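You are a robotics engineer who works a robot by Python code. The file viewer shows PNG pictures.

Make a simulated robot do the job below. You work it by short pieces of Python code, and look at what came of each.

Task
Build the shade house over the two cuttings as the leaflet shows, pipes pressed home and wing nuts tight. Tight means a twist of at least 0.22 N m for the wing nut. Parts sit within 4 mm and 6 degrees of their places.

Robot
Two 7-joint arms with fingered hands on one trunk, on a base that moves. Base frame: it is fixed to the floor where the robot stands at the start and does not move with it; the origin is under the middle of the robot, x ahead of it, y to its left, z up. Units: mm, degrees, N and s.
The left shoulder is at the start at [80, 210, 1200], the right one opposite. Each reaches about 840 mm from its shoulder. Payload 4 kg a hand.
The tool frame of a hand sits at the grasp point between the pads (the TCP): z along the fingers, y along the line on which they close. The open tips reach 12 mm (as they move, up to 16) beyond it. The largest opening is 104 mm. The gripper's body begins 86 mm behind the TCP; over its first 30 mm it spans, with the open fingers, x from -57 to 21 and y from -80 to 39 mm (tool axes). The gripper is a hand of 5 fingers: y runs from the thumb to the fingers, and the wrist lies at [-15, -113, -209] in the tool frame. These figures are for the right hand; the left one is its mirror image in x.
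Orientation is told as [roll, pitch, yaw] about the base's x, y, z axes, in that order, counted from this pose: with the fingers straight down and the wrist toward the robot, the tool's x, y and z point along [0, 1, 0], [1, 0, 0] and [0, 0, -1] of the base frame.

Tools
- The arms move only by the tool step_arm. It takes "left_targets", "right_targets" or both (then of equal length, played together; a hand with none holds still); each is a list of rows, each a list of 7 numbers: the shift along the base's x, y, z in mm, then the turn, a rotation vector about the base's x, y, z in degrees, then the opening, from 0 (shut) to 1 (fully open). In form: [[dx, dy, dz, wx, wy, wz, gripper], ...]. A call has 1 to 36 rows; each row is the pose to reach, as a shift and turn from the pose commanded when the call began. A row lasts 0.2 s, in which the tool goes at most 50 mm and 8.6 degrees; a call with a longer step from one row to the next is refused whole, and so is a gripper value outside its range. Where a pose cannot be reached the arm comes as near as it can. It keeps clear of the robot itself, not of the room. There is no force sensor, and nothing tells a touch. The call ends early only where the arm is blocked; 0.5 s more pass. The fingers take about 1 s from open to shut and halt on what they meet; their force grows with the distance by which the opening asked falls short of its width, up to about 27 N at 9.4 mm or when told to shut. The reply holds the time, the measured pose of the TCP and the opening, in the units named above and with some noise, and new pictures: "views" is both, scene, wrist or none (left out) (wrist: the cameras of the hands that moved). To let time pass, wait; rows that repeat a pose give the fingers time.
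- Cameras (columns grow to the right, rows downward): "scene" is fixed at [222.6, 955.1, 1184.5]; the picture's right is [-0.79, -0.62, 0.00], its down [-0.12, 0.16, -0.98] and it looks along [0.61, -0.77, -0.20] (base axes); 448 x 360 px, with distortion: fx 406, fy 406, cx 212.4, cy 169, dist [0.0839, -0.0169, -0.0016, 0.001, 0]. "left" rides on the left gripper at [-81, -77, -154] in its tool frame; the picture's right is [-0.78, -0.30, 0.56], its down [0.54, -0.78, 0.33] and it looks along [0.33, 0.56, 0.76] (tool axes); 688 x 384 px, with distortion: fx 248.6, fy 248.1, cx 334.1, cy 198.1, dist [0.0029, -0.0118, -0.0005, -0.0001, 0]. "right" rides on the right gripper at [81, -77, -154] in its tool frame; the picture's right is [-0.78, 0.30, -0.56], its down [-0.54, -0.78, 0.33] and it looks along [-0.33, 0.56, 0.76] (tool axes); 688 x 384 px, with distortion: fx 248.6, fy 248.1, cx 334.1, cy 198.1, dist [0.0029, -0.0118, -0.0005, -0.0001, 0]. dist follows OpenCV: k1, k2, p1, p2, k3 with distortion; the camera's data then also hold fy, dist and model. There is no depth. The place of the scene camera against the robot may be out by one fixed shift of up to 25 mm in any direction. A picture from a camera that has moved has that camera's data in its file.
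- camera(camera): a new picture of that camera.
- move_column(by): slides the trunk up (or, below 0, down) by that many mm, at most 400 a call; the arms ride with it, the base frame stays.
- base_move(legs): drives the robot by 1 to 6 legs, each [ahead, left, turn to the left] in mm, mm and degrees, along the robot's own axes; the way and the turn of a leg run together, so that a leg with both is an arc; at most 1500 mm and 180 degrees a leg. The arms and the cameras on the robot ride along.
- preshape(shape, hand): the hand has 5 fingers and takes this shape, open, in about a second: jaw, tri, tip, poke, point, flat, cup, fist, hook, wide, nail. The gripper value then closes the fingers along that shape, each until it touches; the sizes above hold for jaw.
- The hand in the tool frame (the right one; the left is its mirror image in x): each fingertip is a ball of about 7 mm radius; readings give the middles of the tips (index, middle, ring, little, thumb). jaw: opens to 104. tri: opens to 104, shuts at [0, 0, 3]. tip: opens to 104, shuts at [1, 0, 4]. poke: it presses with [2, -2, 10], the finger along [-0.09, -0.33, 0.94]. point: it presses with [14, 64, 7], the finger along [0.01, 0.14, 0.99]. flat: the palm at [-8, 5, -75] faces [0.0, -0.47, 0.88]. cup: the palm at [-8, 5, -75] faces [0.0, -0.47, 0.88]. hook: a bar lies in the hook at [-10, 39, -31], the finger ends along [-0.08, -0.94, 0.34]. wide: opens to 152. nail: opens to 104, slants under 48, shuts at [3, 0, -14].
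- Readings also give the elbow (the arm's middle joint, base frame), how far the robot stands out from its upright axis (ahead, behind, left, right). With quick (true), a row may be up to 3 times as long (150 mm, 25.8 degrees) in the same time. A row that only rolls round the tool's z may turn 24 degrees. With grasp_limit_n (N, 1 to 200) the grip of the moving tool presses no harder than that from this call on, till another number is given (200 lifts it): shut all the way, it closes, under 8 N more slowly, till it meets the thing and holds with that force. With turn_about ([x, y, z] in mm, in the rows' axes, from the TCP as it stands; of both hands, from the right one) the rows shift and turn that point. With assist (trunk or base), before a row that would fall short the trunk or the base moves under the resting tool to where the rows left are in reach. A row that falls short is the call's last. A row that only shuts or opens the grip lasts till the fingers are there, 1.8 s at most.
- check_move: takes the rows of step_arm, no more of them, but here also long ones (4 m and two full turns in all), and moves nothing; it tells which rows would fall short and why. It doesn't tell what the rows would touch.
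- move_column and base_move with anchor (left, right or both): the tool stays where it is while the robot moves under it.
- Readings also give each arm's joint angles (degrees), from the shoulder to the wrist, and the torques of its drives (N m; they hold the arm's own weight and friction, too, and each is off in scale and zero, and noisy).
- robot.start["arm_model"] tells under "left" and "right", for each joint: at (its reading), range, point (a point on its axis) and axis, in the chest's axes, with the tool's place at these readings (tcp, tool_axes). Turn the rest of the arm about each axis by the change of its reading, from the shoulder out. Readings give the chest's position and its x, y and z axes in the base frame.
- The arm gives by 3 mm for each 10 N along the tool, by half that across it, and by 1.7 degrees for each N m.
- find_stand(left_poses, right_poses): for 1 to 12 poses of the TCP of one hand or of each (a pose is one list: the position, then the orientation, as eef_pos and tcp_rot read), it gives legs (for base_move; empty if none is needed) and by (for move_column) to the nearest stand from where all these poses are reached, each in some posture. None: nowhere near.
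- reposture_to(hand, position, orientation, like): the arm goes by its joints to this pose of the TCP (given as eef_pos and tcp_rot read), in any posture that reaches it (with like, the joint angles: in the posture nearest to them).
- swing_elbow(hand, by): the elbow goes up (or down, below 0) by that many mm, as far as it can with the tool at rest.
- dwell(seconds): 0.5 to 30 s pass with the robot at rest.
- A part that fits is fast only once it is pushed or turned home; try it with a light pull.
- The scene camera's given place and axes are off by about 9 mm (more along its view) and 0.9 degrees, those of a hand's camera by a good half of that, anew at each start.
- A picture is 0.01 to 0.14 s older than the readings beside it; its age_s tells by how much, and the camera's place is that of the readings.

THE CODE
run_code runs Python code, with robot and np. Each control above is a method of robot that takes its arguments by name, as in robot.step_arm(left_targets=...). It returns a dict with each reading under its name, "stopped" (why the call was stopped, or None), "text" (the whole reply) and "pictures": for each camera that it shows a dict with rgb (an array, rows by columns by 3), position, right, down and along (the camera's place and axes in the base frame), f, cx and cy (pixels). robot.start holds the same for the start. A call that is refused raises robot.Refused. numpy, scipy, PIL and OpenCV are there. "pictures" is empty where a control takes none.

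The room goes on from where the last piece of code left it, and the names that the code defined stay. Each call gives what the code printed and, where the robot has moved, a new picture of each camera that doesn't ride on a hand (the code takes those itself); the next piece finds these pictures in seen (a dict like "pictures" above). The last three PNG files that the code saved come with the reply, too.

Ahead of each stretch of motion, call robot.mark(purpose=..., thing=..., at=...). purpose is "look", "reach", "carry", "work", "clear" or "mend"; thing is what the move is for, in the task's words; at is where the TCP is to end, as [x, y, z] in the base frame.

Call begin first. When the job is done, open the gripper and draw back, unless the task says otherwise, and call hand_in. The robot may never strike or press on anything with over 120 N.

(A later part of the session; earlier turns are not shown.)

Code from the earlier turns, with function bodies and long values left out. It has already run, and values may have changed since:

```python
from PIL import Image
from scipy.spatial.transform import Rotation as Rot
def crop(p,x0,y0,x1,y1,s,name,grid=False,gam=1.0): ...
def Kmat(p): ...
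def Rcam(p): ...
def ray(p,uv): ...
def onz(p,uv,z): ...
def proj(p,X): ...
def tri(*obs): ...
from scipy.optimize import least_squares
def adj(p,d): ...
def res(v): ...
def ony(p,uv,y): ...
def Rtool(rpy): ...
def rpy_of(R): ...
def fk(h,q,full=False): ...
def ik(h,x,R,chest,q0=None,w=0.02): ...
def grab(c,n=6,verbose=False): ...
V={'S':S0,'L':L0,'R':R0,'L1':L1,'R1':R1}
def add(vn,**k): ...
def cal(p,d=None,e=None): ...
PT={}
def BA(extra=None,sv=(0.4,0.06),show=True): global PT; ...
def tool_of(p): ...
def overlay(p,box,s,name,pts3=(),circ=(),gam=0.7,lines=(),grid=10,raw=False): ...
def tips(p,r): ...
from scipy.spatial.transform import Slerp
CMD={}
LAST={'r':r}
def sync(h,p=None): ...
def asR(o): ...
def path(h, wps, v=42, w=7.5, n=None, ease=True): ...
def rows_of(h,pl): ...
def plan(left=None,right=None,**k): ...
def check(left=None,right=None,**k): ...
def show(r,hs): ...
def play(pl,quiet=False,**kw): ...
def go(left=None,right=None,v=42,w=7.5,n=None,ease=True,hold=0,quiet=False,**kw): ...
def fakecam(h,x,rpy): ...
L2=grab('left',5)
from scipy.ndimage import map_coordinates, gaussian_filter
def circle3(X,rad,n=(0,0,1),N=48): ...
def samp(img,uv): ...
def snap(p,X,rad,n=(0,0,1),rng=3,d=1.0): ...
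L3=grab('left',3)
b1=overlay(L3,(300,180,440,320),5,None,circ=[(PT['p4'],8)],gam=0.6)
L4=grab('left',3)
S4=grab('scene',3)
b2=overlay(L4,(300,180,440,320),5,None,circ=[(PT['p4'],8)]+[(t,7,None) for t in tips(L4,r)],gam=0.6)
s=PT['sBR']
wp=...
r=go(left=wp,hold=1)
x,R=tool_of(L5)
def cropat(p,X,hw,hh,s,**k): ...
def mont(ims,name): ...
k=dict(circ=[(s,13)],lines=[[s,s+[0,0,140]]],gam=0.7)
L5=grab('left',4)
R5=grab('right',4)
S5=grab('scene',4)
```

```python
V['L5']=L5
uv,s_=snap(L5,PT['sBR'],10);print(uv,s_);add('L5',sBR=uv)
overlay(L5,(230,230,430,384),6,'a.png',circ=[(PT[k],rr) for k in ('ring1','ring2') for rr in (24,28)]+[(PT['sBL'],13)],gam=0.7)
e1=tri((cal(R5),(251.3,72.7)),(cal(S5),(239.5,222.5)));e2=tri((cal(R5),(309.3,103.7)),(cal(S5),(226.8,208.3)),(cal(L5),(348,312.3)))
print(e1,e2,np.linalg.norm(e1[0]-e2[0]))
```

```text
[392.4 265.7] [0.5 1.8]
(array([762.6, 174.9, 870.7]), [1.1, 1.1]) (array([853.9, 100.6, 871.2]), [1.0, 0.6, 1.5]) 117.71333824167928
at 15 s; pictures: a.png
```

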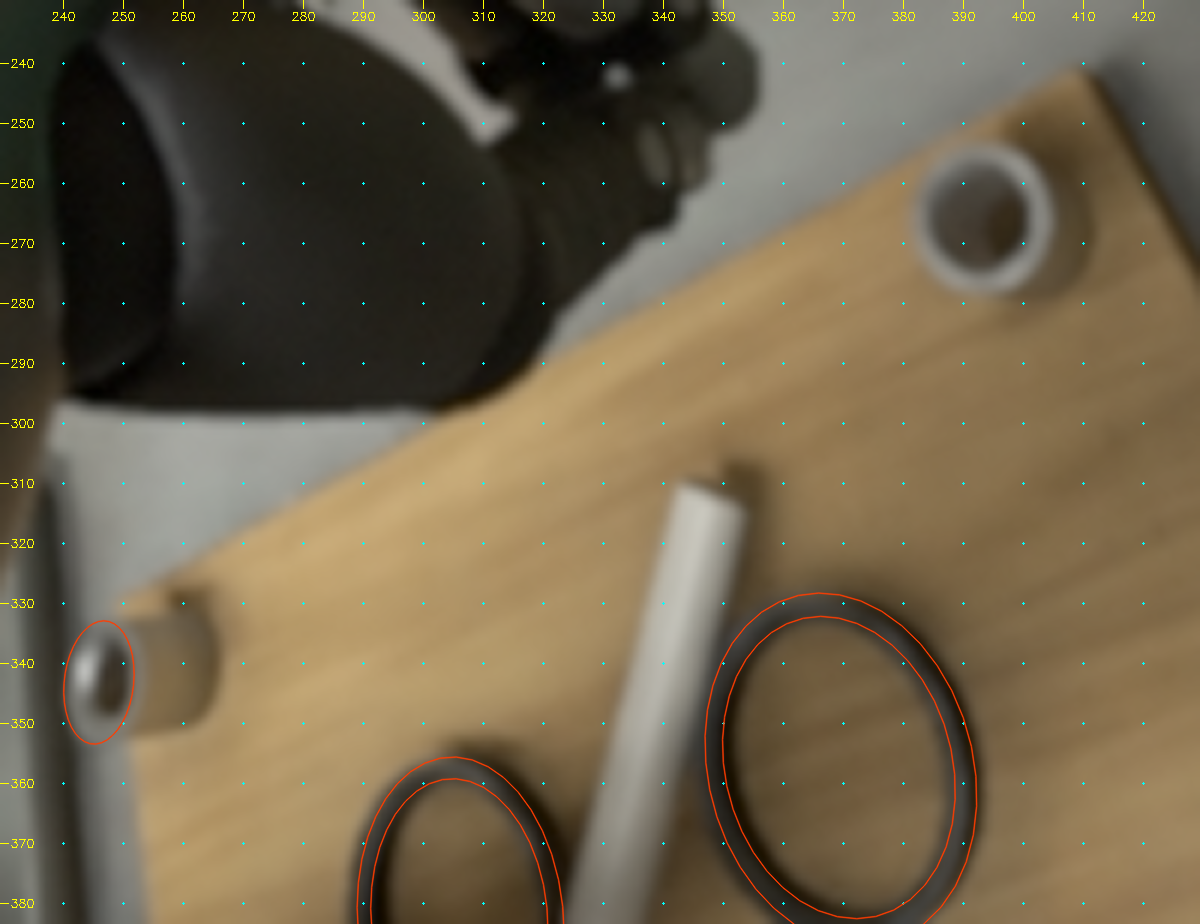

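```python
pe1,pe2=e1[0],e2[0];u=(pe2-pe1);u[2]=0;u/=np.linalg.norm(u);c=(pe1+pe2)/2;G=c-8*u
yaw=np.degrees(np.arctan2(u[0],-u[1]));print(yaw,G)
def Rax(ax,d): return Rot.from_euler(ax,d,degrees=True).as_matrix()
Rg=Rtool([0,0,yaw])@Rax('y',20)
print(Rg[:,2],rpy_of(Rg))
robot.mark(purpose='mend',thing='the fallen pipe',at=[G[0],G[1],915])
sync('left',L5)
check(left=[([G[0],G[1],915],Rg,0.25),([G[0],G[1],865],Rg)])
Rf=Rg@Rax('y',-90)
for dy in (0,15,30,-15):
  for k in ('sFR','sBR','sFL'):
    q,e,er,el=ik('left',PT[k]+[0,0,40],Rax('z',dy)@Rf,np.array([293,135,1200]),LAST['r']['left_joint angles']);print(dy,k,q.round(),round(e),el)
print(Rf.round(2))
```

```text
50.86128103266034 [802.  142.8 871. ]
[-0.3  0.2 -0.9] [20.   0.  50.9]
10 rows: every row is in reach
left fingertips at the last pose, as now bent (base frame): [[810.0, 140.0, 858.0], [796.0, 149.0, 866.0], [799.0, 140.0, 935.0], [791.0, 145.0, 943.0], [802.0, 142.0, 864.0]]
0 sFR [ -4.  42. -96.  93. -32. -99. 172.] 0 [573.  348.8 978.6]
0 sBR [ -2.  51. -87.  75. -24. -77. 172.] 0 [ 603.9  354.9 1011.7]
0 sFL [ 26. -34. -24. 122.   7. -18.  56.] 0 [203.3 269.8 961.4]
15 sFR [ -23.   38.  -76.   81.  -37. -110.  172.] 0 [545.4 292.2 961.6]
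15 sBR [-19.  48. -70.  63. -30. -89. 172.] 0 [582.9 292.2 994.3]
15 sFL [ -5. -25. -22. 119. -70. -44. 142.] 0 [226.3 363.8 937.3]
30 sFR [ -45.   37.  -46.   65.  -48. -115.  172.] 0 [501.1 234.8 952.6]
30 sBR [-42.  47. -33.  44. -50. -93. 172.] 0 [534.5 213.2 984.9]
30 sFL [ -9. -14. -32. 112. -77. -73. 152.] 0 [283.  367.9 913.9]
-15 sFR [  13.   45. -107.  101.  -32.  -81.  169.] 0 [576.1 409.4 991.6]
-15 sBR [  9.  39. -77.  81. -31. -52. 154.] 0 [549.9 393.1 964.7]
-15 sFL [ 21. -26.  -9. 121.  50. -35.  21.] 0 [230.1 293.1 939.3]
[[-0.3  0.6  0.7]
 [ 0.2  0.8 -0.6]
 [-0.9  0.  -0.3]]
at 15 s; pictures: scene
```

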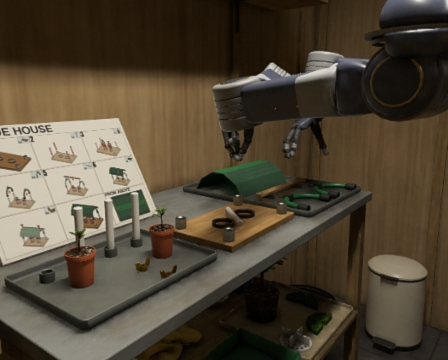

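```python
Rg=Rtool([0,0,yaw])@Rax('y',25);Rf=Rax('z',-22)@Rg@Rax('y',-90)
check(left=[([G[0],G[1],900],Rg,0.25),([G[0],G[1],865],Rg),([G[0],G[1],930],Rg),(PT['sBR']+[0,0,75],Rf),(PT['sBR']+[0,0,35],Rf)])
r=robot.preshape(shape='nail',hand='left');print(r['left_fingertips'],r['left_opening']);CMD['left'][2]=1.0
r=go(left=[([G[0]+5,G[1]-4,905],Rg,0.26)],hold=1);print(r['left_fingertips'])
L6=grab('left',4);R6=grab('right',4);S6=grab('scene',4)
x,R=tool_of(L6);print(x,rpy_of(R))
k=dict(circ=[(t,7,None) for t in tips(L6,r)],lines=[[pe1,pe2]],pts3=[x,G],gam=0.6)
mont([cropat(L6,G+[0,0,20],90,75,7,**k)],'a.png')
mont([cropat(R6,G+[0,0,35],45,45,7,**k),cropat(S6,G+[0,0,35],30,30,11,**k)],'b.png')
```

```text
25 rows: every row is in reach
left fingertips at the last pose, as now bent (base frame): [[882.0, 14.0, 929.0], [876.0, 21.0, 913.0], [839.0, 78.0, 927.0], [833.0, 86.0, 918.0], [877.0, 18.0, 922.0]]
[[-1.0, 55.7, 2.9], [9.3, -5.8, -45.3], [24.4, -6.3, -56.9], [35.8, -7.3, -64.8], [-0.6, -52.5, 2.7]] 96.1
t=19.0 left pos [808.1 139.  904.5] rot [25.  -0.2 50.4] open 28.3 err [ 1.1  0.2 -0.5] q [ -18.   78.  -87.   42.   49. -116.   97.] tq [-0.27, 15.13, 2.4, 0.76, -0.67, -0.56, 0.02]
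[[-2.3, 18.2, -15.4], [8.6, -4.3, -47.8], [25.0, -6.2, -55.4], [35.6, -7.7, -63.8], [-2.3, -23.1, -16.8]]
[807.5 137.3 905.1] [24.9 -0.1 50.4]
at 19 s; pictures: scene, a.png, b.png
```

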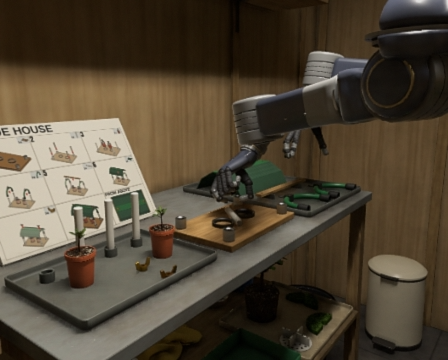

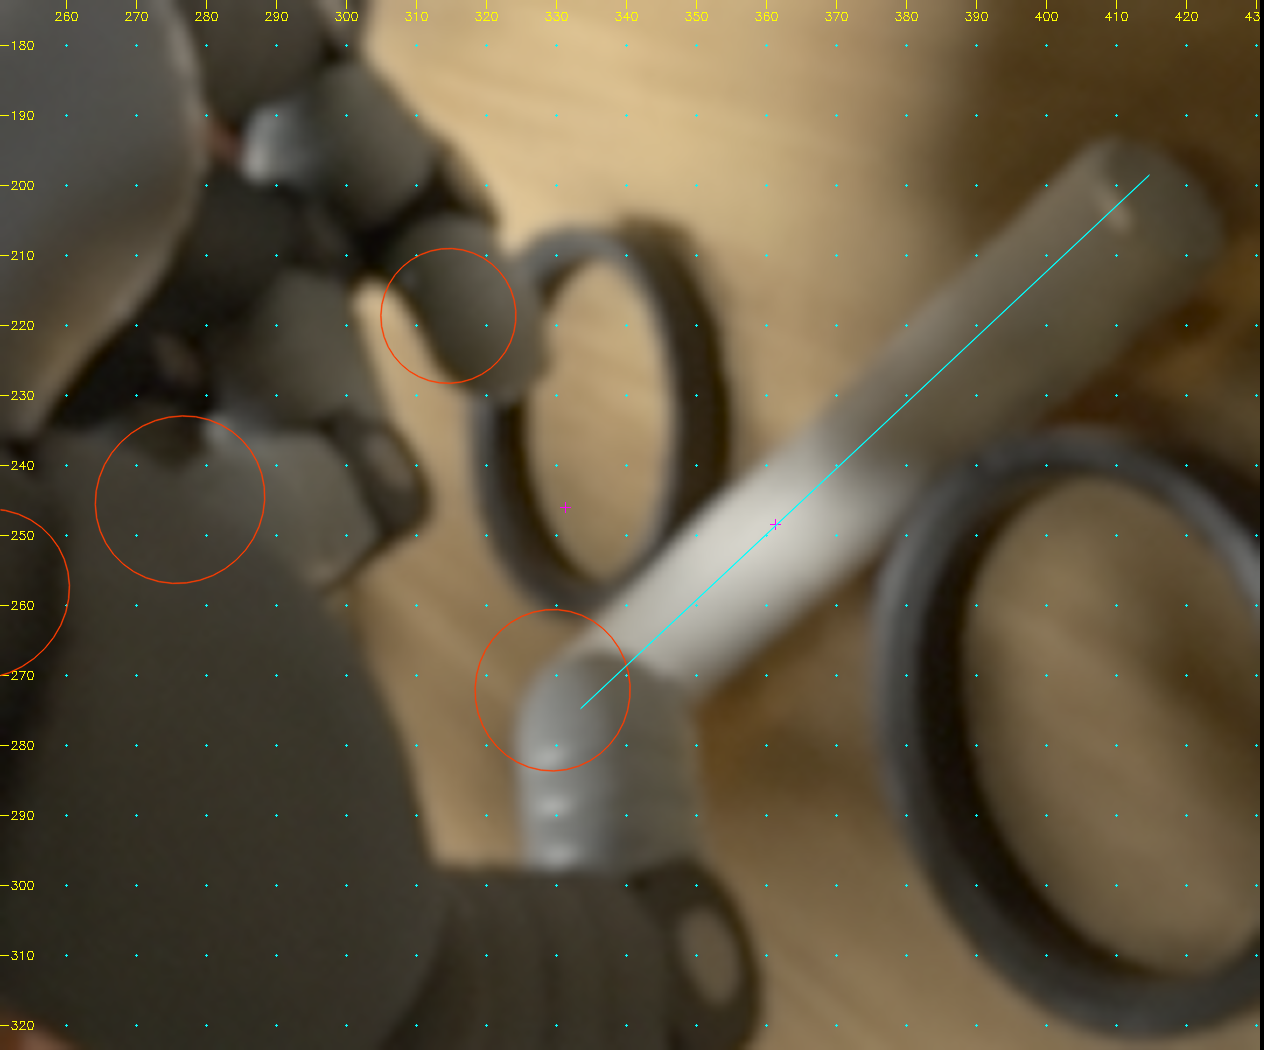

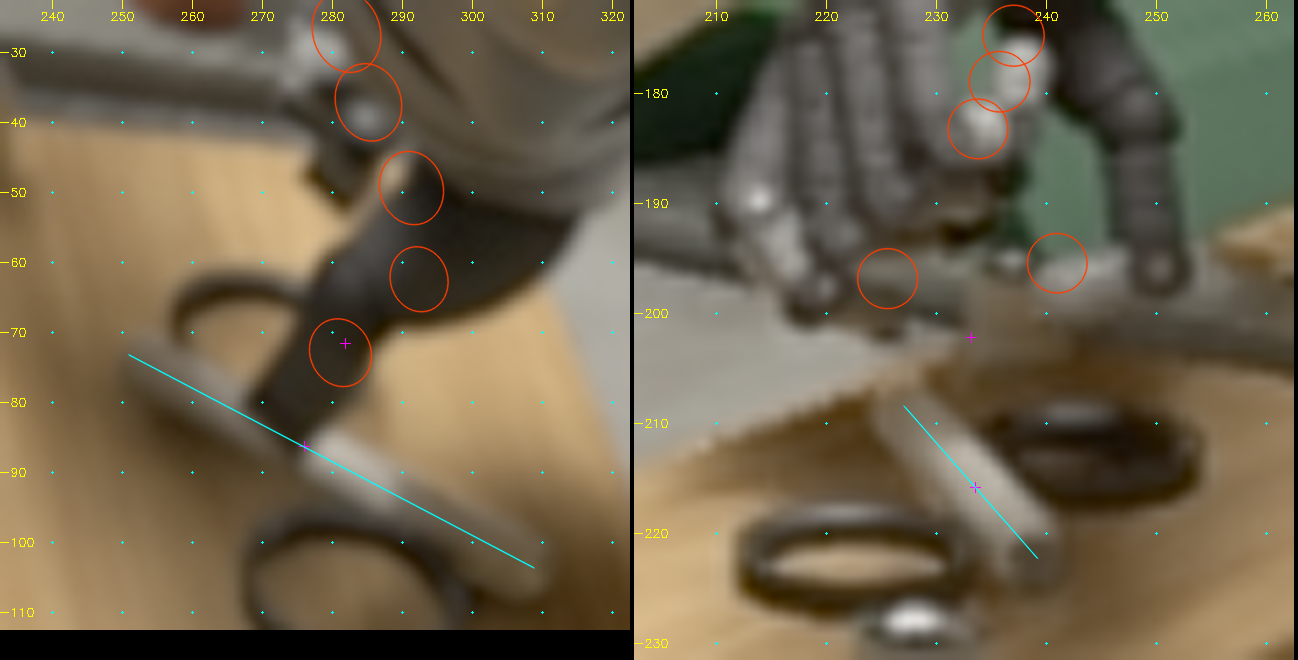

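```python
overlay(L6,(300,0,688,384),3.3,'a.png',circ=[(PT[k],rr) for k in ('ring1','ring2') for rr in (28,)]+[(PT[k],13) for k in ('sFL','sFR','sBL','sBR')],pts3=[PT[k] for k in ('cFL','cFR','cBL','leafBR')],gam=0.7,grid=20)
overlay(L6,(0,0,688,384),2,'b.png',pts3=PT.values(),gam=0.7,grid=False);
```

```text
at 19 s; pictures: a.png, b.png
```

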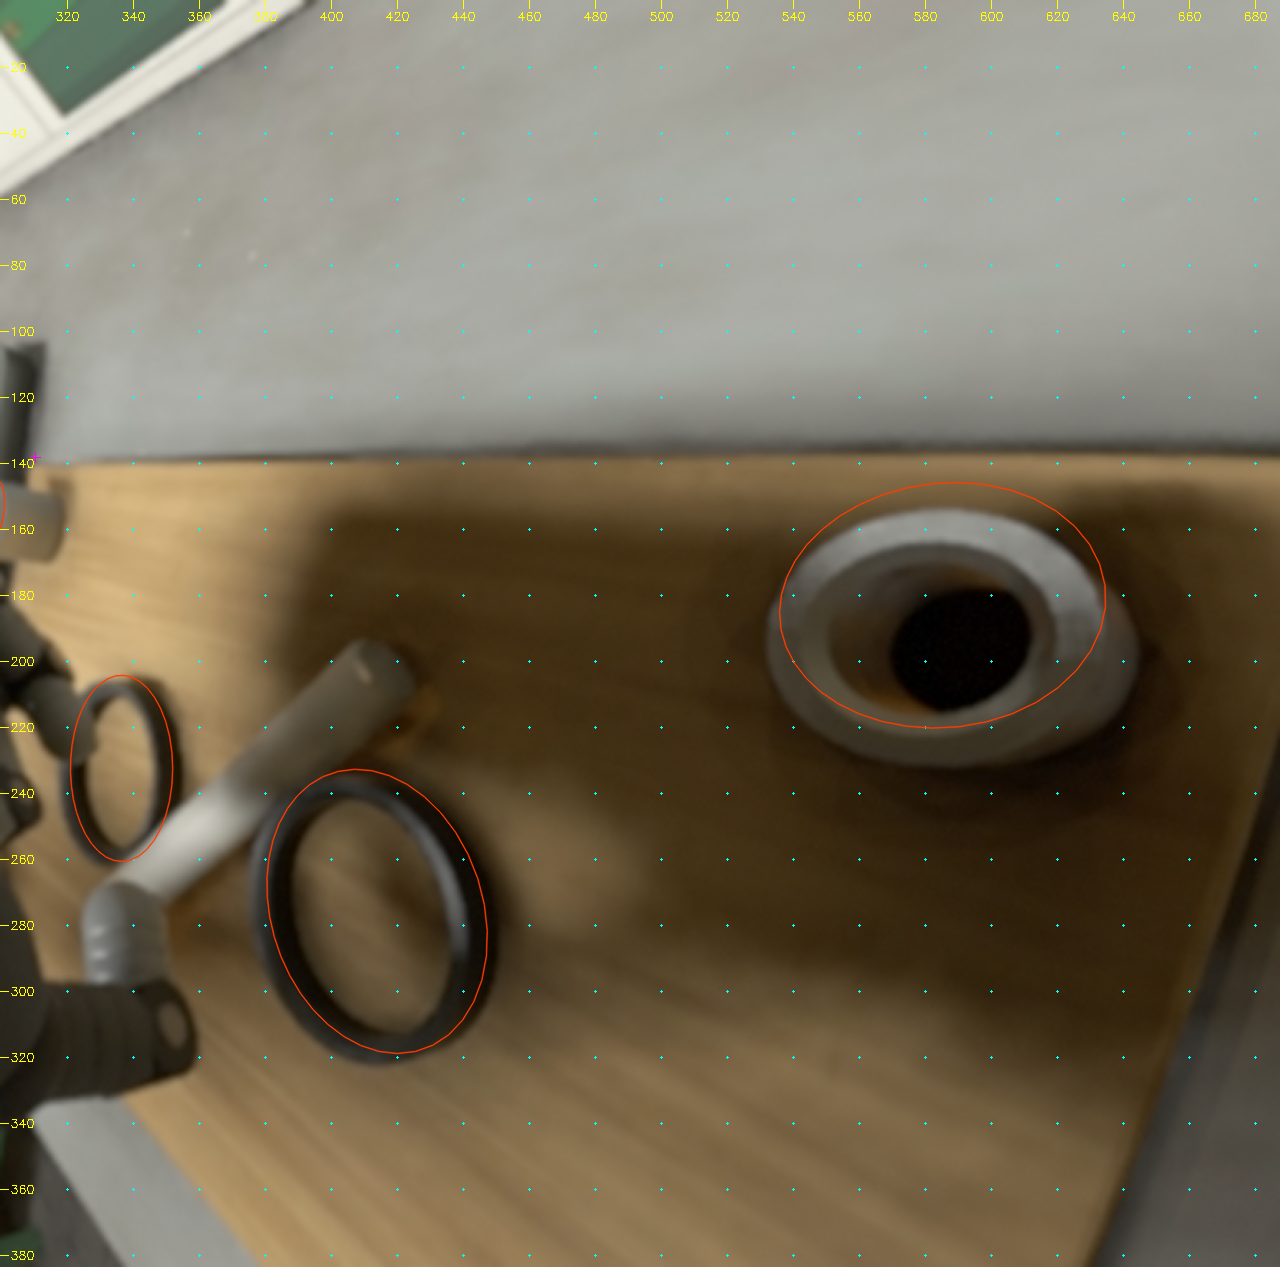

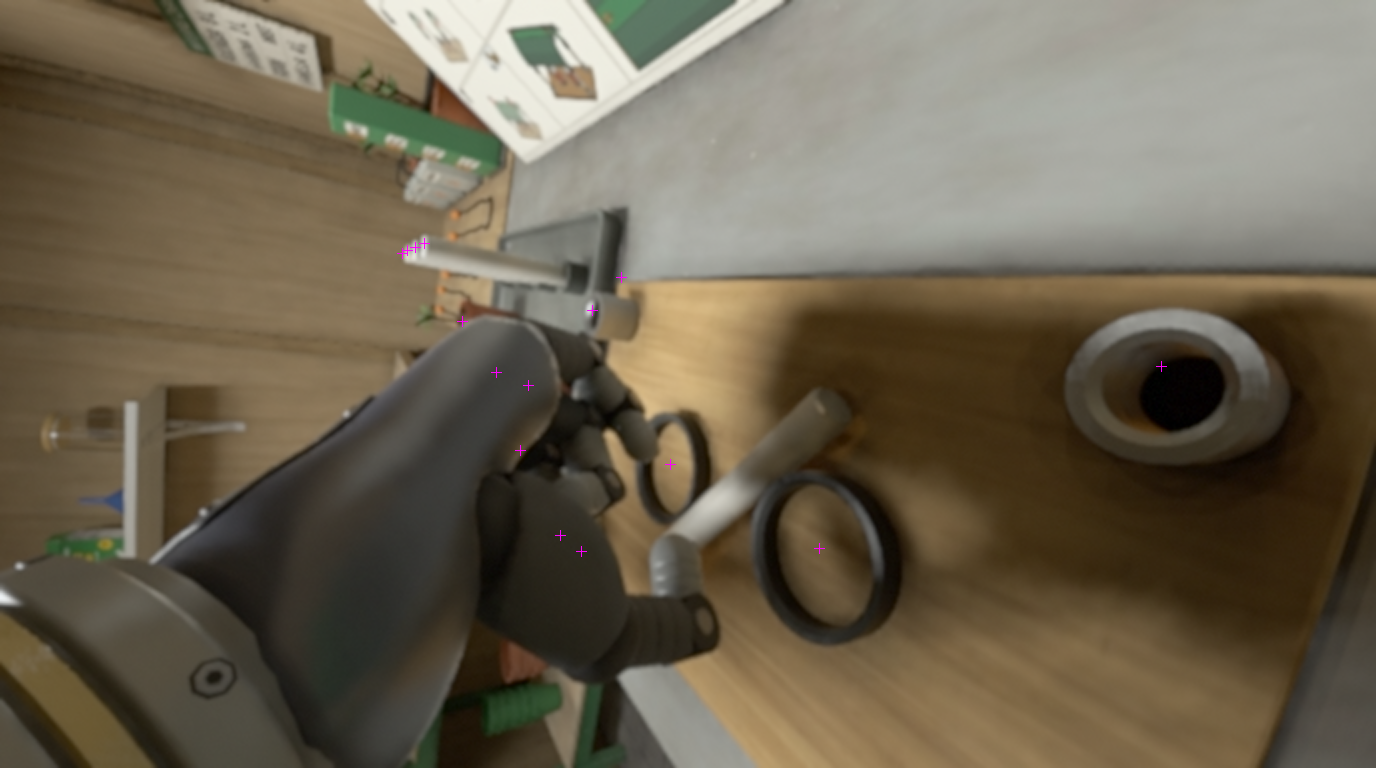

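```python
V['L6']=L6
q=cal(L6)
add('L6',sBR=proj(q,PT['sBR'])+[-2.9,9.7],ring2=proj(q,PT['ring2'])+[-1.0,2.4],ring1=proj(q,PT['ring1'])+[-0.3,1.5])
def ex(X,D):
    r=[(np.linalg.norm(X[a]-X[b])-np.linalg.norm(X[c]-X[d]))/0.2 for a,b,c,d in (('sFL','sBL','sFR','sBR'),('sFL','sFR','sBL','sBR'),('sFL','sBR','sFR','sBL'))]
    r+=list(((X['ring1']+X['ring2'])/2-(X['sFL']+X['sBL']+X['sFR']+X['sBR'])/4)[:2]/0.5)
    return np.array(r)
BA(ex)
e1=tri((cal(R5),(251.3,72.7)),(cal(S5),(239.5,222.5)));e2=tri((cal(R5),(309.3,103.7)),(cal(S5),(226.8,208.3)),(cal(L5),(348,312.3)),(cal(L6),(416,202)))
print(e1,e2)
overlay(L6,(310,130,688,340),3.6,'a.png',circ=[(PT[k]+[0,0,dz],28) for k in ('ring1','ring2') for dz in (-4,4)]+[(PT['sBR']+[0,0,dz],rr) for dz,rr in ((0,13.5),(0,9.5),(-2,8.3),(-26,8.3),(-26,13.5))],lines=[[e1[0],e2[0]]],gam=0.6,grid=20);
```

```text
S rms 0.3 []
L rms 0.37 [('cFL', [-0.9, 1.2])]
R rms 0.28 []
L1 rms 0.35 [('sBL', [-0.0, -1.0]), ('cFL', [1.0, -0.2])]
R1 rms 0.28 []
L2 rms 0.07 []
R2 rms 0.27 []
L5 rms 0.04 []
L6 rms 0.18 []
scene [-5.55, -9.55, -2.06, 0.24, -0.09, 0.13] [3.0, 3.76, 2.31, 0.18, 0.15, 0.18]
left [3.58, -4.94, 3.25, -0.74, -0.37, 0.25] [2.05, 1.44, 1.25, 0.1, 0.1, 0.09]
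right [-1.13, -0.93, -6.83, 0.25, 0.06, 0.04] [1.65, 1.81, 1.84, 0.11, 0.15, 0.1]
{'L2': [-0.13, 0.17, -0.08, 0.02, 0.01, 0.0], 'R2': [-0.14, 0.12, 0.12, 0.03, -0.02, 0.01], 'L5': [0.01, 0.05, 0.02, 0.01, -0.0, 0.0], 'L6': [0.2, -0.07, 0.0, -0.01, -0.01, 0.03]}
bat1 [ 869.1 -103.6  872.1] [1.6 1.3 2.8]
cBL [894.5 293.7 861.1] [1.4 1.  2.4]
cFL [704.1 288.6 861.1] [1.3 1.  2.4]
cFR [711.2  -9.3 861. ] [1.2 1.  2.4]
leafBR [1028.3  192.   849.2] [1.5 0.9 2.5]
nut1 [788.9 465.4 859.5] [1.3 0.9 2.4]
nut2 [725.  461.2 859.7] [1.4 1.1 2.4]
p1 [895.5 387.5 968.6] [1.2 0.9 2.4]
p2 [895.7 457.6 968.7] [1.3 0.9 2.4]
p3 [895.9 527.7 968.6] [1.3 0.9 2.4]
p4 [895.9 597.4 968.5] [1.3 1.  2.4]
pot1 [810.  391.6 908.7] [1.4 1.  2.4]
pot2 [836.5 566.1 908.6] [1.3 1.  2.4]
ring1 [800.8 190.5 867.8] [1.2 0.9 2.3]
ring2 [802.9  94.4 867.8] [1.2 0.9 2.3]
roofc [928.  -85.8 851.9] [2.3 1.6 2.9]
sBL [869.5 268.8 888.2] [1.2 0.9 2.4]
sBR [874.8  19.  888.2] [1.2 0.8 2.4]
sFL [729.3 265.8 888.2] [1.2 0.9 2.3]
sFR [734.6  16.1 888.1] [1.2 0.9 2.4]
(array([763.1, 174. , 871.5]), [1.1, 1.1]) (array([854.3,  99.6, 871.8]), [0.8, 0.6, 1.1, 0.9])
at 19 s; pictures: a.png
```

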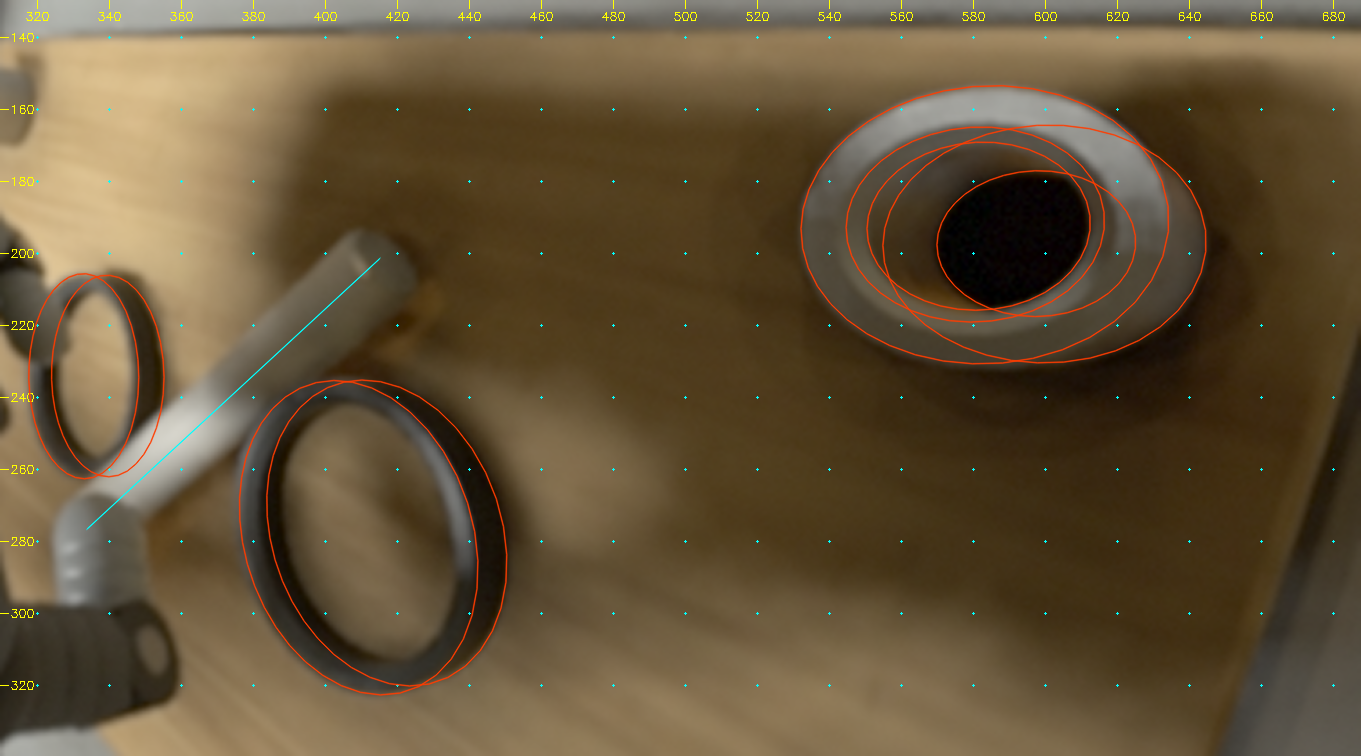

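```python
pe1,pe2=e1[0],e2[0];u=(pe2-pe1);u[2]=0;u/=np.linalg.norm(u);c=(pe1+pe2)/2;G=c-8*u
r=robot.preshape(shape='tip',hand='left');print(r['left_fingertips'],r['left_opening']);CMD['left'][2]=1.0
r=go(left=[([G[0]+2,G[1]-1.5,895],Rg,0.25)],hold=1);print(r['left_fingertips'])
ft=np.array(r['left_fingertips']);mid=(ft[0]+ft[4])/2;print(mid)
L7=grab('left',3);x,R=tool_of(L7);off=x-CMD['left'][0];print(x,off)
T=np.array([G[0],G[1],875])-Rg@mid
r=go(left=[(T-off,Rg)],v=12,hold=1)
L7=grab('left',4);R7=grab('right',4);S7=grab('scene',4)
x,R=tool_of(L7);print(T,x,rpy_of(R),r['left_fingertips'])
k=dict(circ=[(t,7,None) for t in tips(L7,r)],lines=[[pe1,pe2]],pts3=[G],gam=0.6)
mont([cropat(L7,G,70,60,8,**k)],'a.png')
mont([cropat(R7,G+[0,0,15],35,35,9,**k),cropat(S7,G+[0,0,15],22,22,14,**k)],'b.png')
```

```text
[[-0.9, 56.7, 1.9], [8.7, -4.0, -47.1], [25.4, -6.5, -54.5], [35.7, -7.9, -62.0], [-1.4, -56.8, 2.2]] 90.6
t=21.7 left pos [805.3 140.  894.4] rot [24.9 -0.3 50.8] open 31.1 err [ 0.8 -0.4 -0.6] q [ -17.   76.  -87.   42.   49. -115.   98.] tq [-0.16, 15.8, 2.12, 0.96, -0.62, -0.68, 0.04]
[[-0.2, 22.2, 4.2], [8.7, -4.0, -47.1], [25.4, -6.5, -54.5], [35.7, -7.9, -62.0], [-0.1, -23.6, 2.6]]
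[-0.2 -0.7  3.4]
[804.3 140.4 894.8] [-0.2  0.1 -0.2]
t=22.8 left pos [803.9 142.1 879.5] rot [25.  -0.3 51. ] open 24.7 err [-0.2  0.6  1.2] q [ -18.   75.  -87.   41.   48. -114.   98.] tq [-0.36, 12.56, 1.63, 0.75, -0.23, 0.46, 0.12]
[804.  141.6 878.1] [803.  143.8 878.3] [25.  -0.3 50.9] [[0.5, 19.9, 4.7], [8.7, -4.0, -47.1], [25.4, -6.5, -54.5], [36.9, -8.2, -61.0], [0.8, -19.9, 2.7]]
at 23 s; pictures: scene, a.png, b.png
```

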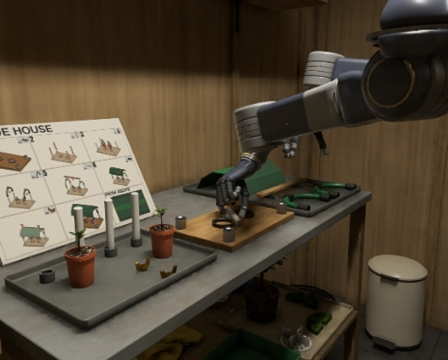

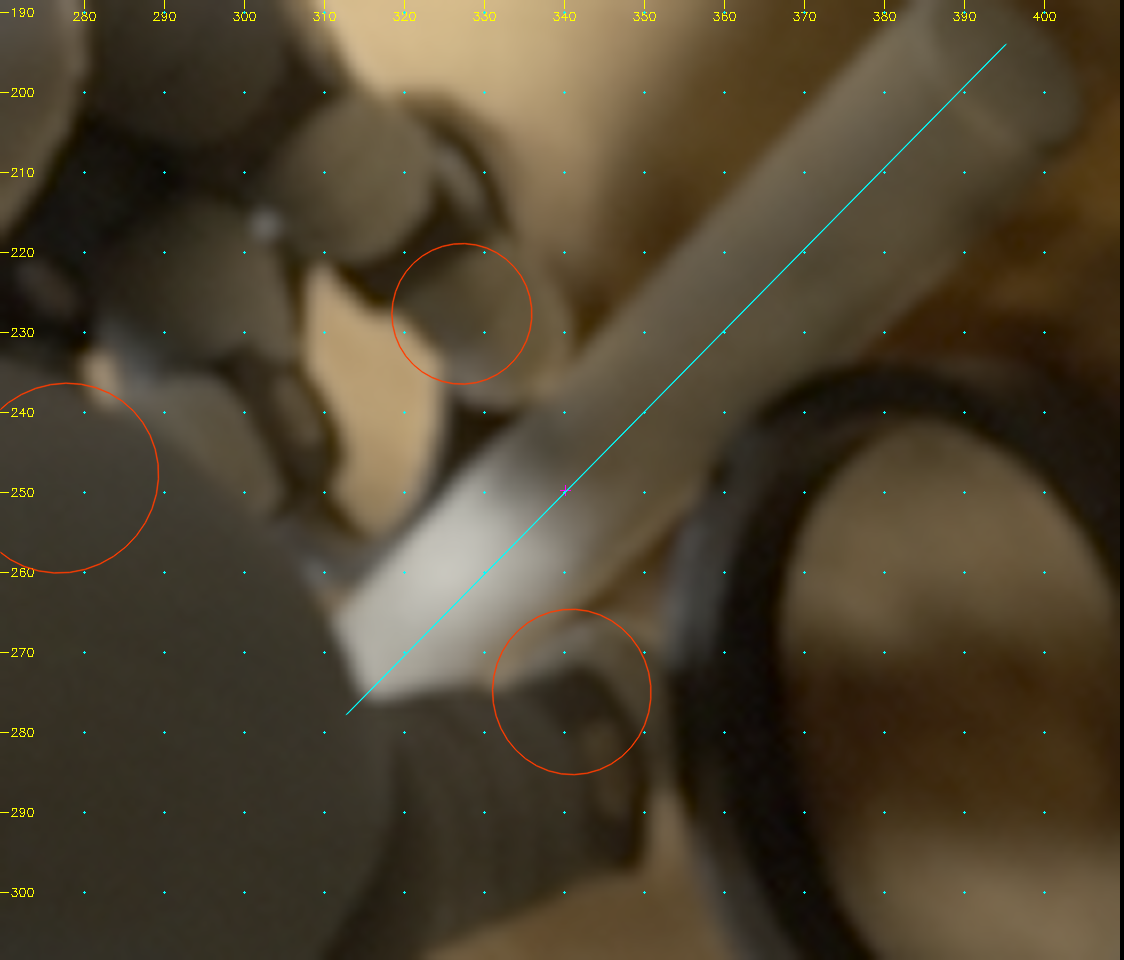

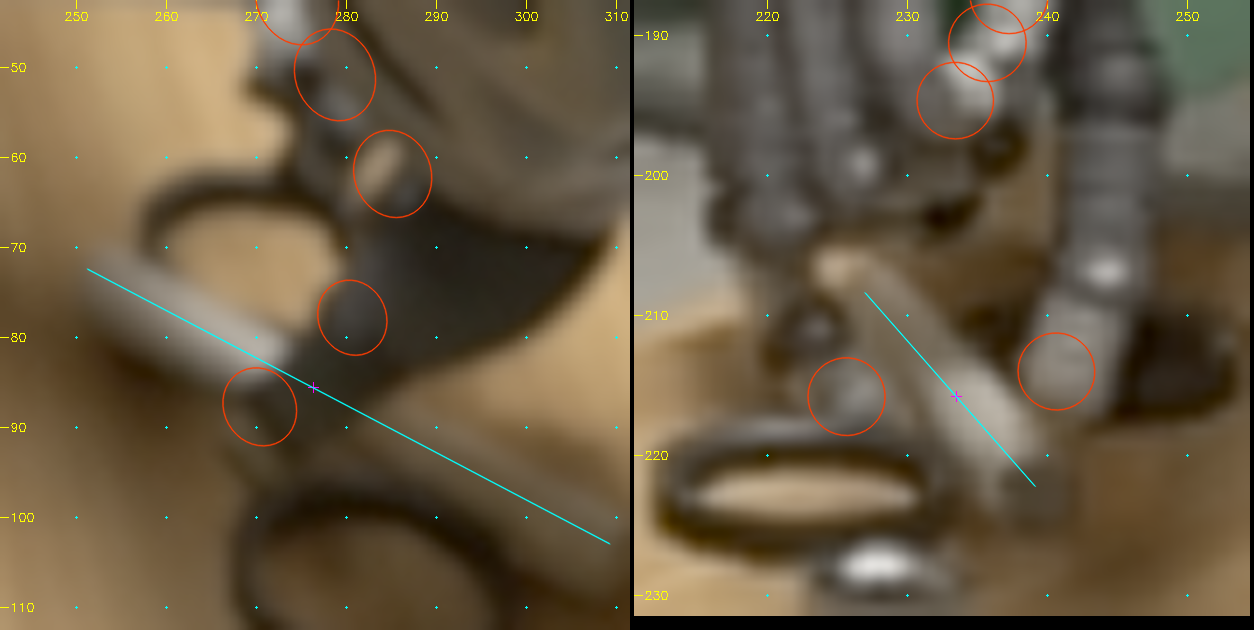

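```python
r=go(left=[(None,None,0.0)],n=1,ease=False,grasp_limit_n=6);print(r['left_fingertips'])
r=go(left=[(CMD['left'][0]+[0,0,24],None)],n=3,ease=False);print(r['left_fingertips'])
L8=grab('left',3);R8=grab('right',3);S8=grab('scene',3)
x,R=tool_of(L8);print(x,rpy_of(R))
dz=np.array([0,0,23.])
k=dict(circ=[(t,7,None) for t in tips(L8,r)],lines=[[pe1+dz,pe2+dz]],gam=0.6)
mont([cropat(L8,G+dz,70,60,8,**k)],'a.png')
mont([cropat(R8,G+dz,40,35,8,**k),cropat(S8,G+dz,22,22,14,**k)],'b.png')
```

```text
t=23.5 left pos [806.7 142.8 880.1] rot [24.9 -0.7 50.9] open 13.8 err [2.6 1.3 1.8] q [ -18.   75.  -87.   40.   48. -114.   98.] tq [-1.26, 12.02, 1.89, 1.12, 0.4, 0.4, 0.13]
[[0.0, 16.6, 4.1], [8.7, -4.0, -47.1], [25.4, -6.5, -54.5], [36.9, -8.2, -61.0], [0.0, -15.7, 3.1]]
t=24.6 left pos [804.4 141.7 902.4] rot [24.9 -0.2 50.9] open 9.8 err [0.3 0.2 0.1] q [ -17.   78.  -88.   44.   51. -116.   98.] tq [0.22, 15.36, 2.65, 1.45, -0.63, -0.77, 0.05]
[[-0.9, 13.4, 5.1], [8.8, -4.5, -52.3], [24.8, -6.8, -59.9], [36.5, -7.3, -66.3], [0.2, -13.3, 3.2]]
[804.5 141.8 902. ] [25.  -0.1 50.9]
at 25 s; pictures: scene, a.png, b.png
```

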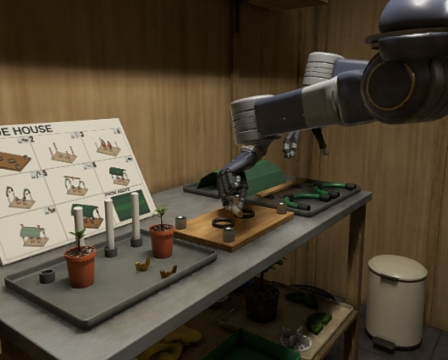

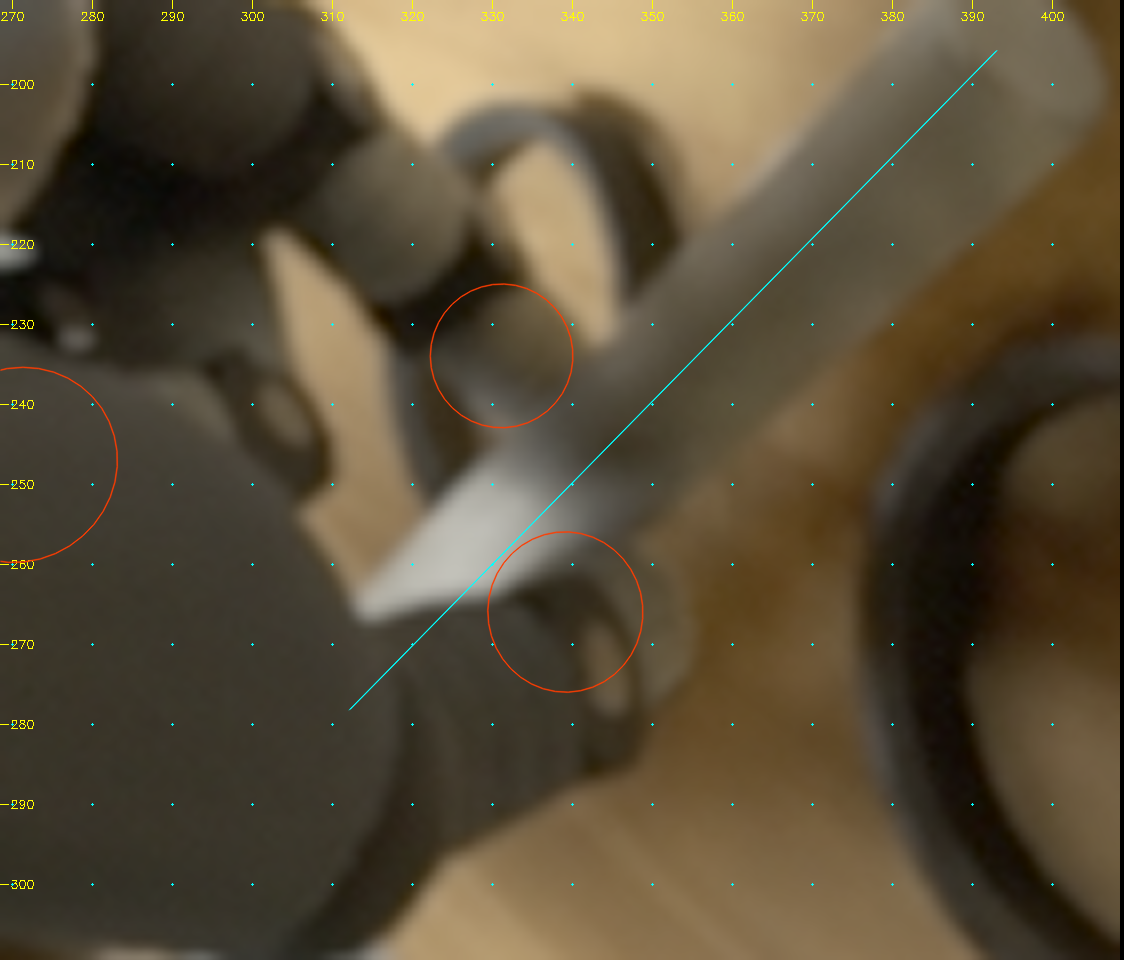

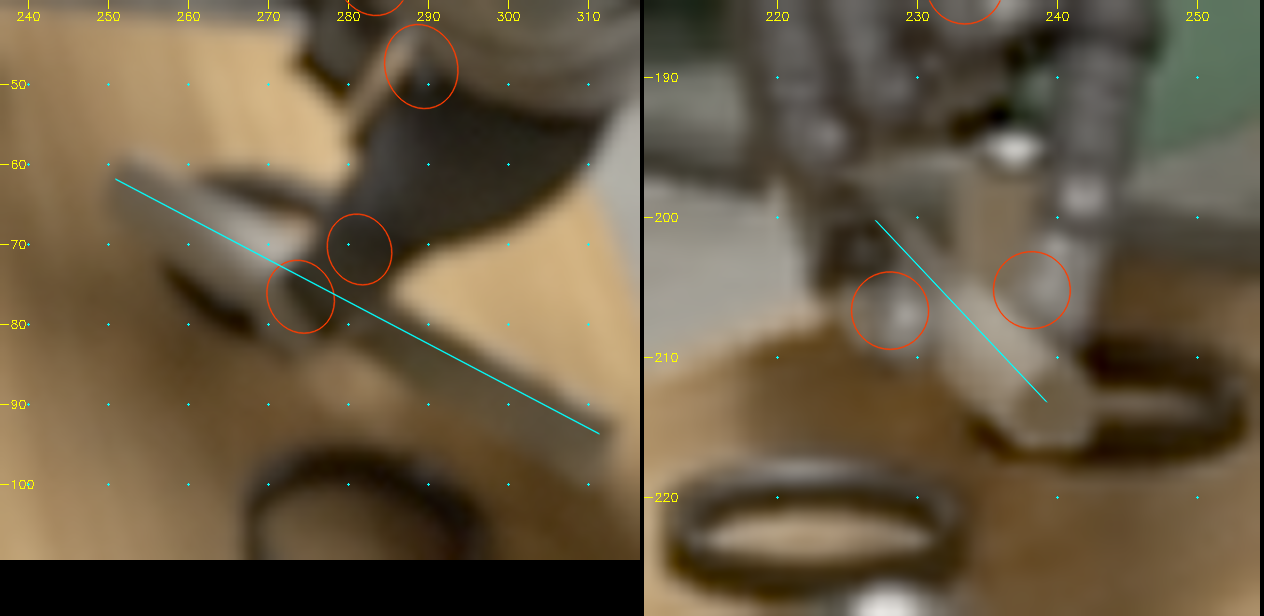

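```python
bt=R.T@(pe1+dz-x);tt=R.T@(pe2+dz-x);print(bt,tt)
s=PT['sBR'];T=s+[0,0,12]-Rf@bt
robot.mark(purpose='carry',thing='first pipe to the far right socket',at=T.tolist())
Rmid=Slerp([0,1],Rot.from_matrix([Rg,Rf]))(0.45).as_matrix()
r=go(left=[([825,110,945],Rmid),(T,Rf)],hold=1);print(r['left_fingertips'])
L9=grab('left',3);R9=grab('right',3);S9=grab('scene',3)
x,R=tool_of(L9);print(T,x,rpy_of(R),rpy_of(Rf))
def pipe_draw(a,b): return dict(circ=[(a,8,b-a),(b,8,b-a),(s,13.5)],lines=[[a,b]],gam=0.6)
k=pipe_draw(x+R@bt,x+R@tt)
mont([cropat(L9,s+[0,0,70],100,85,6,**k)],'a.png')
mont([cropat(R9,s+[0,0,65],45,65,7,**k),cropat(S9,s+[0,0,60],30,40,11,**k)],'b.png')
```

```text
[44.4 -1.2 29. ] [-62.2  -1.4 -21. ]
t=28.1 left pos [872.6  27.5 952.5] rot [-65.3   0.   29.1] open 8.2 err [ 0.5  1.3 -0.2] q [ 18.  54. -90.  89. -12. -52. 150.] tq [0.06, 10.31, 4.38, 4.19, -0.96, 0.26, 0.0]
[[-1.1, 13.3, 5.6], [8.2, -2.3, -55.0], [25.1, -5.8, -63.6], [35.3, -7.7, -68.8], [0.2, -13.3, 3.2]]
[872.1  26.2 952.7] [872.2  26.8 953.3] [-65.3  -0.   28.9] [-65.    0.   28.9]
at 28 s; pictures: scene, a.png, b.png
```

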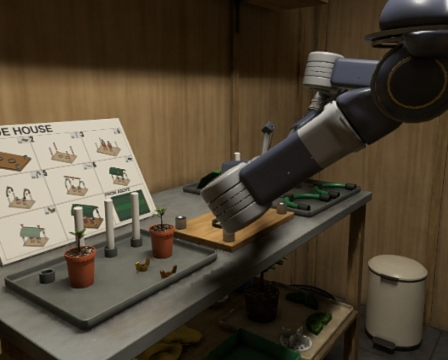

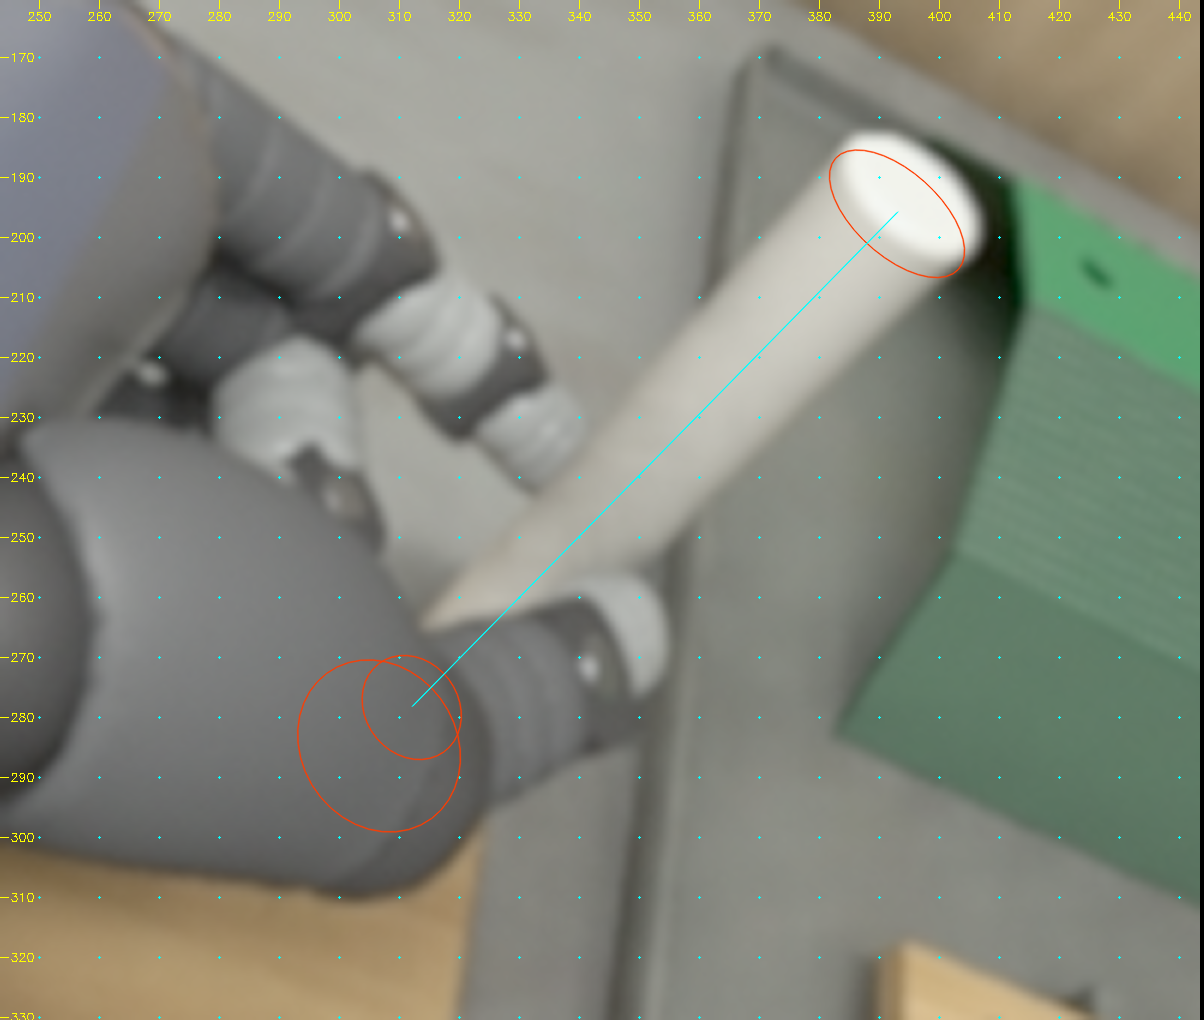

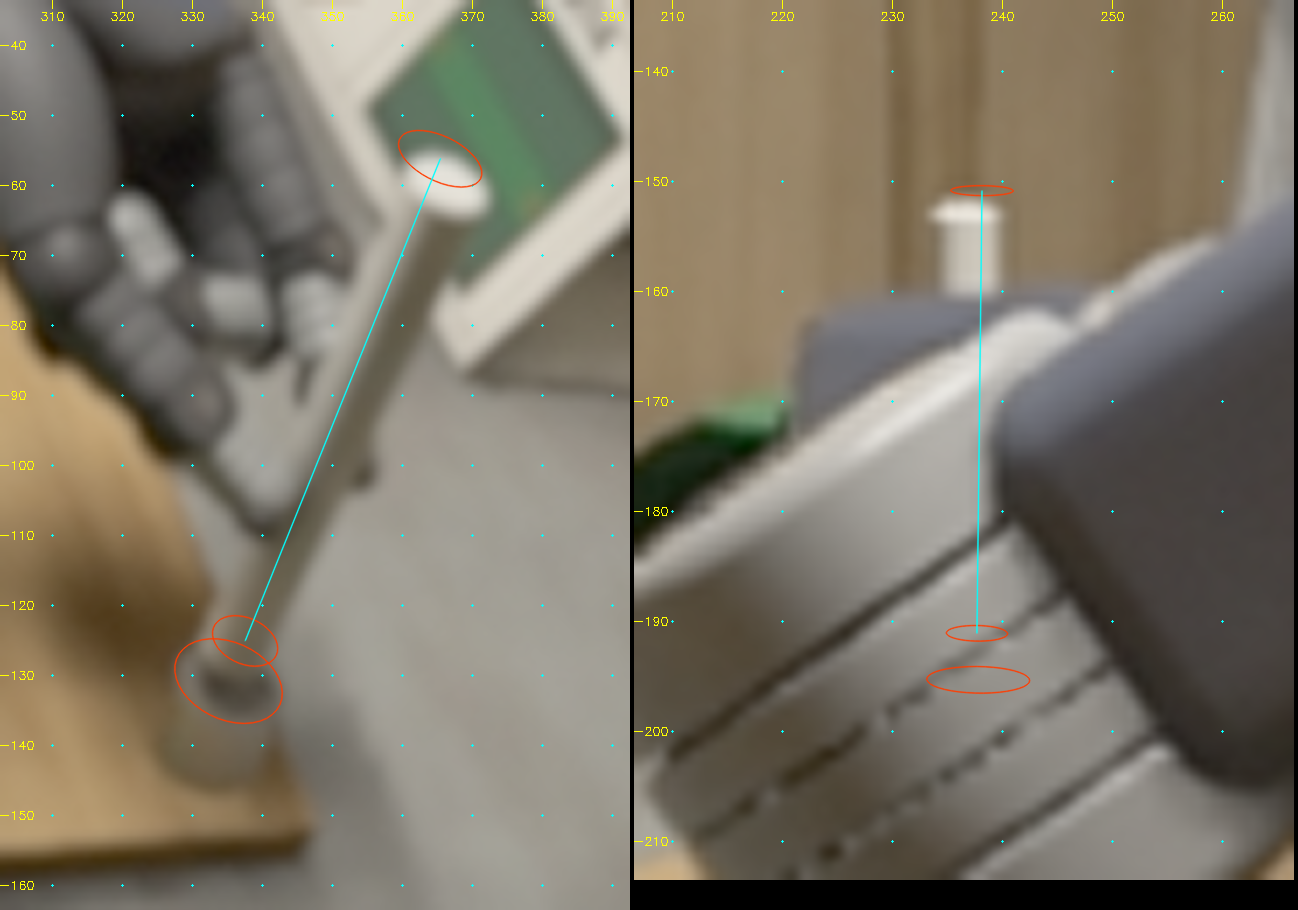

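```python
def sil(q,a,b,rad,ts):
    ax=(b-a)/np.linalg.norm(b-a);P=a+np.outer(ts,b-a);n=np.cross(ax,P-q['position']);n/=np.linalg.norm(n,axis=1)[:,None]
    return [proj(q,P+sg*rad*n) for sg in (1,-1)]
def fitpipe(views,a,b,rad=8,top=None,L=None,prior=6,rng=2.5,verbose=True):
    # views: (pic,t0,t1); a bottom, b top. edge search across the silhouette, then least squares
    a=np.array(a,float);b=np.array(b,float);L=L or np.linalg.norm(b-a);a0,b0=a.copy(),b.copy()
    for it in range(4):
        M=[]
        for p,t0,t1 in views:
            q=p if p.get('calibrated') else cal(p);img=gaussian_filter(p['avg'],(0.6,0.6,0));ts=np.linspace(t0,t1,24)
            E=sil(q,a,b,rad,ts);nn=E[0]-E[1];nn/=np.linalg.norm(nn,axis=1)[:,None];w=rng if it<2 else 1.5;o=np.arange(-w,w+.01,0.1)
            for j in (0,1):
                g=np.array([np.linalg.norm(samp(img,E[j]+(d+0.7)*nn)-samp(img,E[j]+(d-0.7)*nn),axis=1) for d in o]);i=g.argmax(0)
                wt=np.clip((g.max(0)-2)/10,0,1)*((i>0)&(i<len(o)-1));M.append((q,ts,j,E[j]+o[i][:,None]*nn,nn,wt))
        def f(v):
            A,B=v[:3],v[3:6];r=[]
            for q,ts,j,uv,nn,wt in M: r.append(wt*((sil(q,A,B,rad+v[6],ts)[j]-uv)*nn).sum(1)/0.5)
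            for p,uv in (top or []): r.append((proj(cal(p),B)-uv)/0.3)
            r+=[(A-a0)/prior,(B-b0)/prior,[(np.linalg.norm(B-A)-L)/0.1,v[6]/0.1]]
            return np.concatenate(r)
        sol=least_squares(f,np.r_[a,b,0],loss='soft_l1');a,b=sol.x[:3],sol.x[3:6]
    ax=(b-a)/L
    if verbose: print('bottom',a,'top',b,'lean deg (x,y)',np.degrees(ax[:2]).round(2).tolist(),'dr',sol.x[6].round(2))
    return a,b
tp,e=tri((cal(L9),(395.3,193.5)),(cal(R9),(366.3,59.8)),(cal(S9),(236.8,152.8)));print(tp,e)
a,b=fitpipe([(L9,0.5,0.97),(R9,0.03,0.95)],[s[0],s[1],tp[2]-118],tp,top=[(L9,(395.3,193.5)),(R9,(366.3,59.8)),(S9,(236.8,152.8))],L=118)
print('socket',s,'seen in right at',proj(cal(R9),s),snap(R9,s,13.5))
def pipe_draw(a,b,ps=None): return dict(circ=[(a,8,b-a),(b,8,b-a),(s,13.5)],lines=[[a,b]],gam=0.6)
k=pipe_draw(a,b)
mont([cropat(L9,b,60,60,5,**k),cropat(R9,s+[0,0,65],35,55,9,**k)],'b.png')
```

```text
[ 878.8   18.7 1014.7] [3.2, 1.5, 2.5]
bottom [873.4  20.2 900.4] top [ 877.5   18.8 1018.3] lean deg (x,y) [1.99, -0.65] dr -0.37
socket [874.8  19.  888.2] seen in right at [335.1 130.6] (array([335.4, 129.8]), array([ 0.2, -0.8]))
at 28 s; pictures: b.png
```

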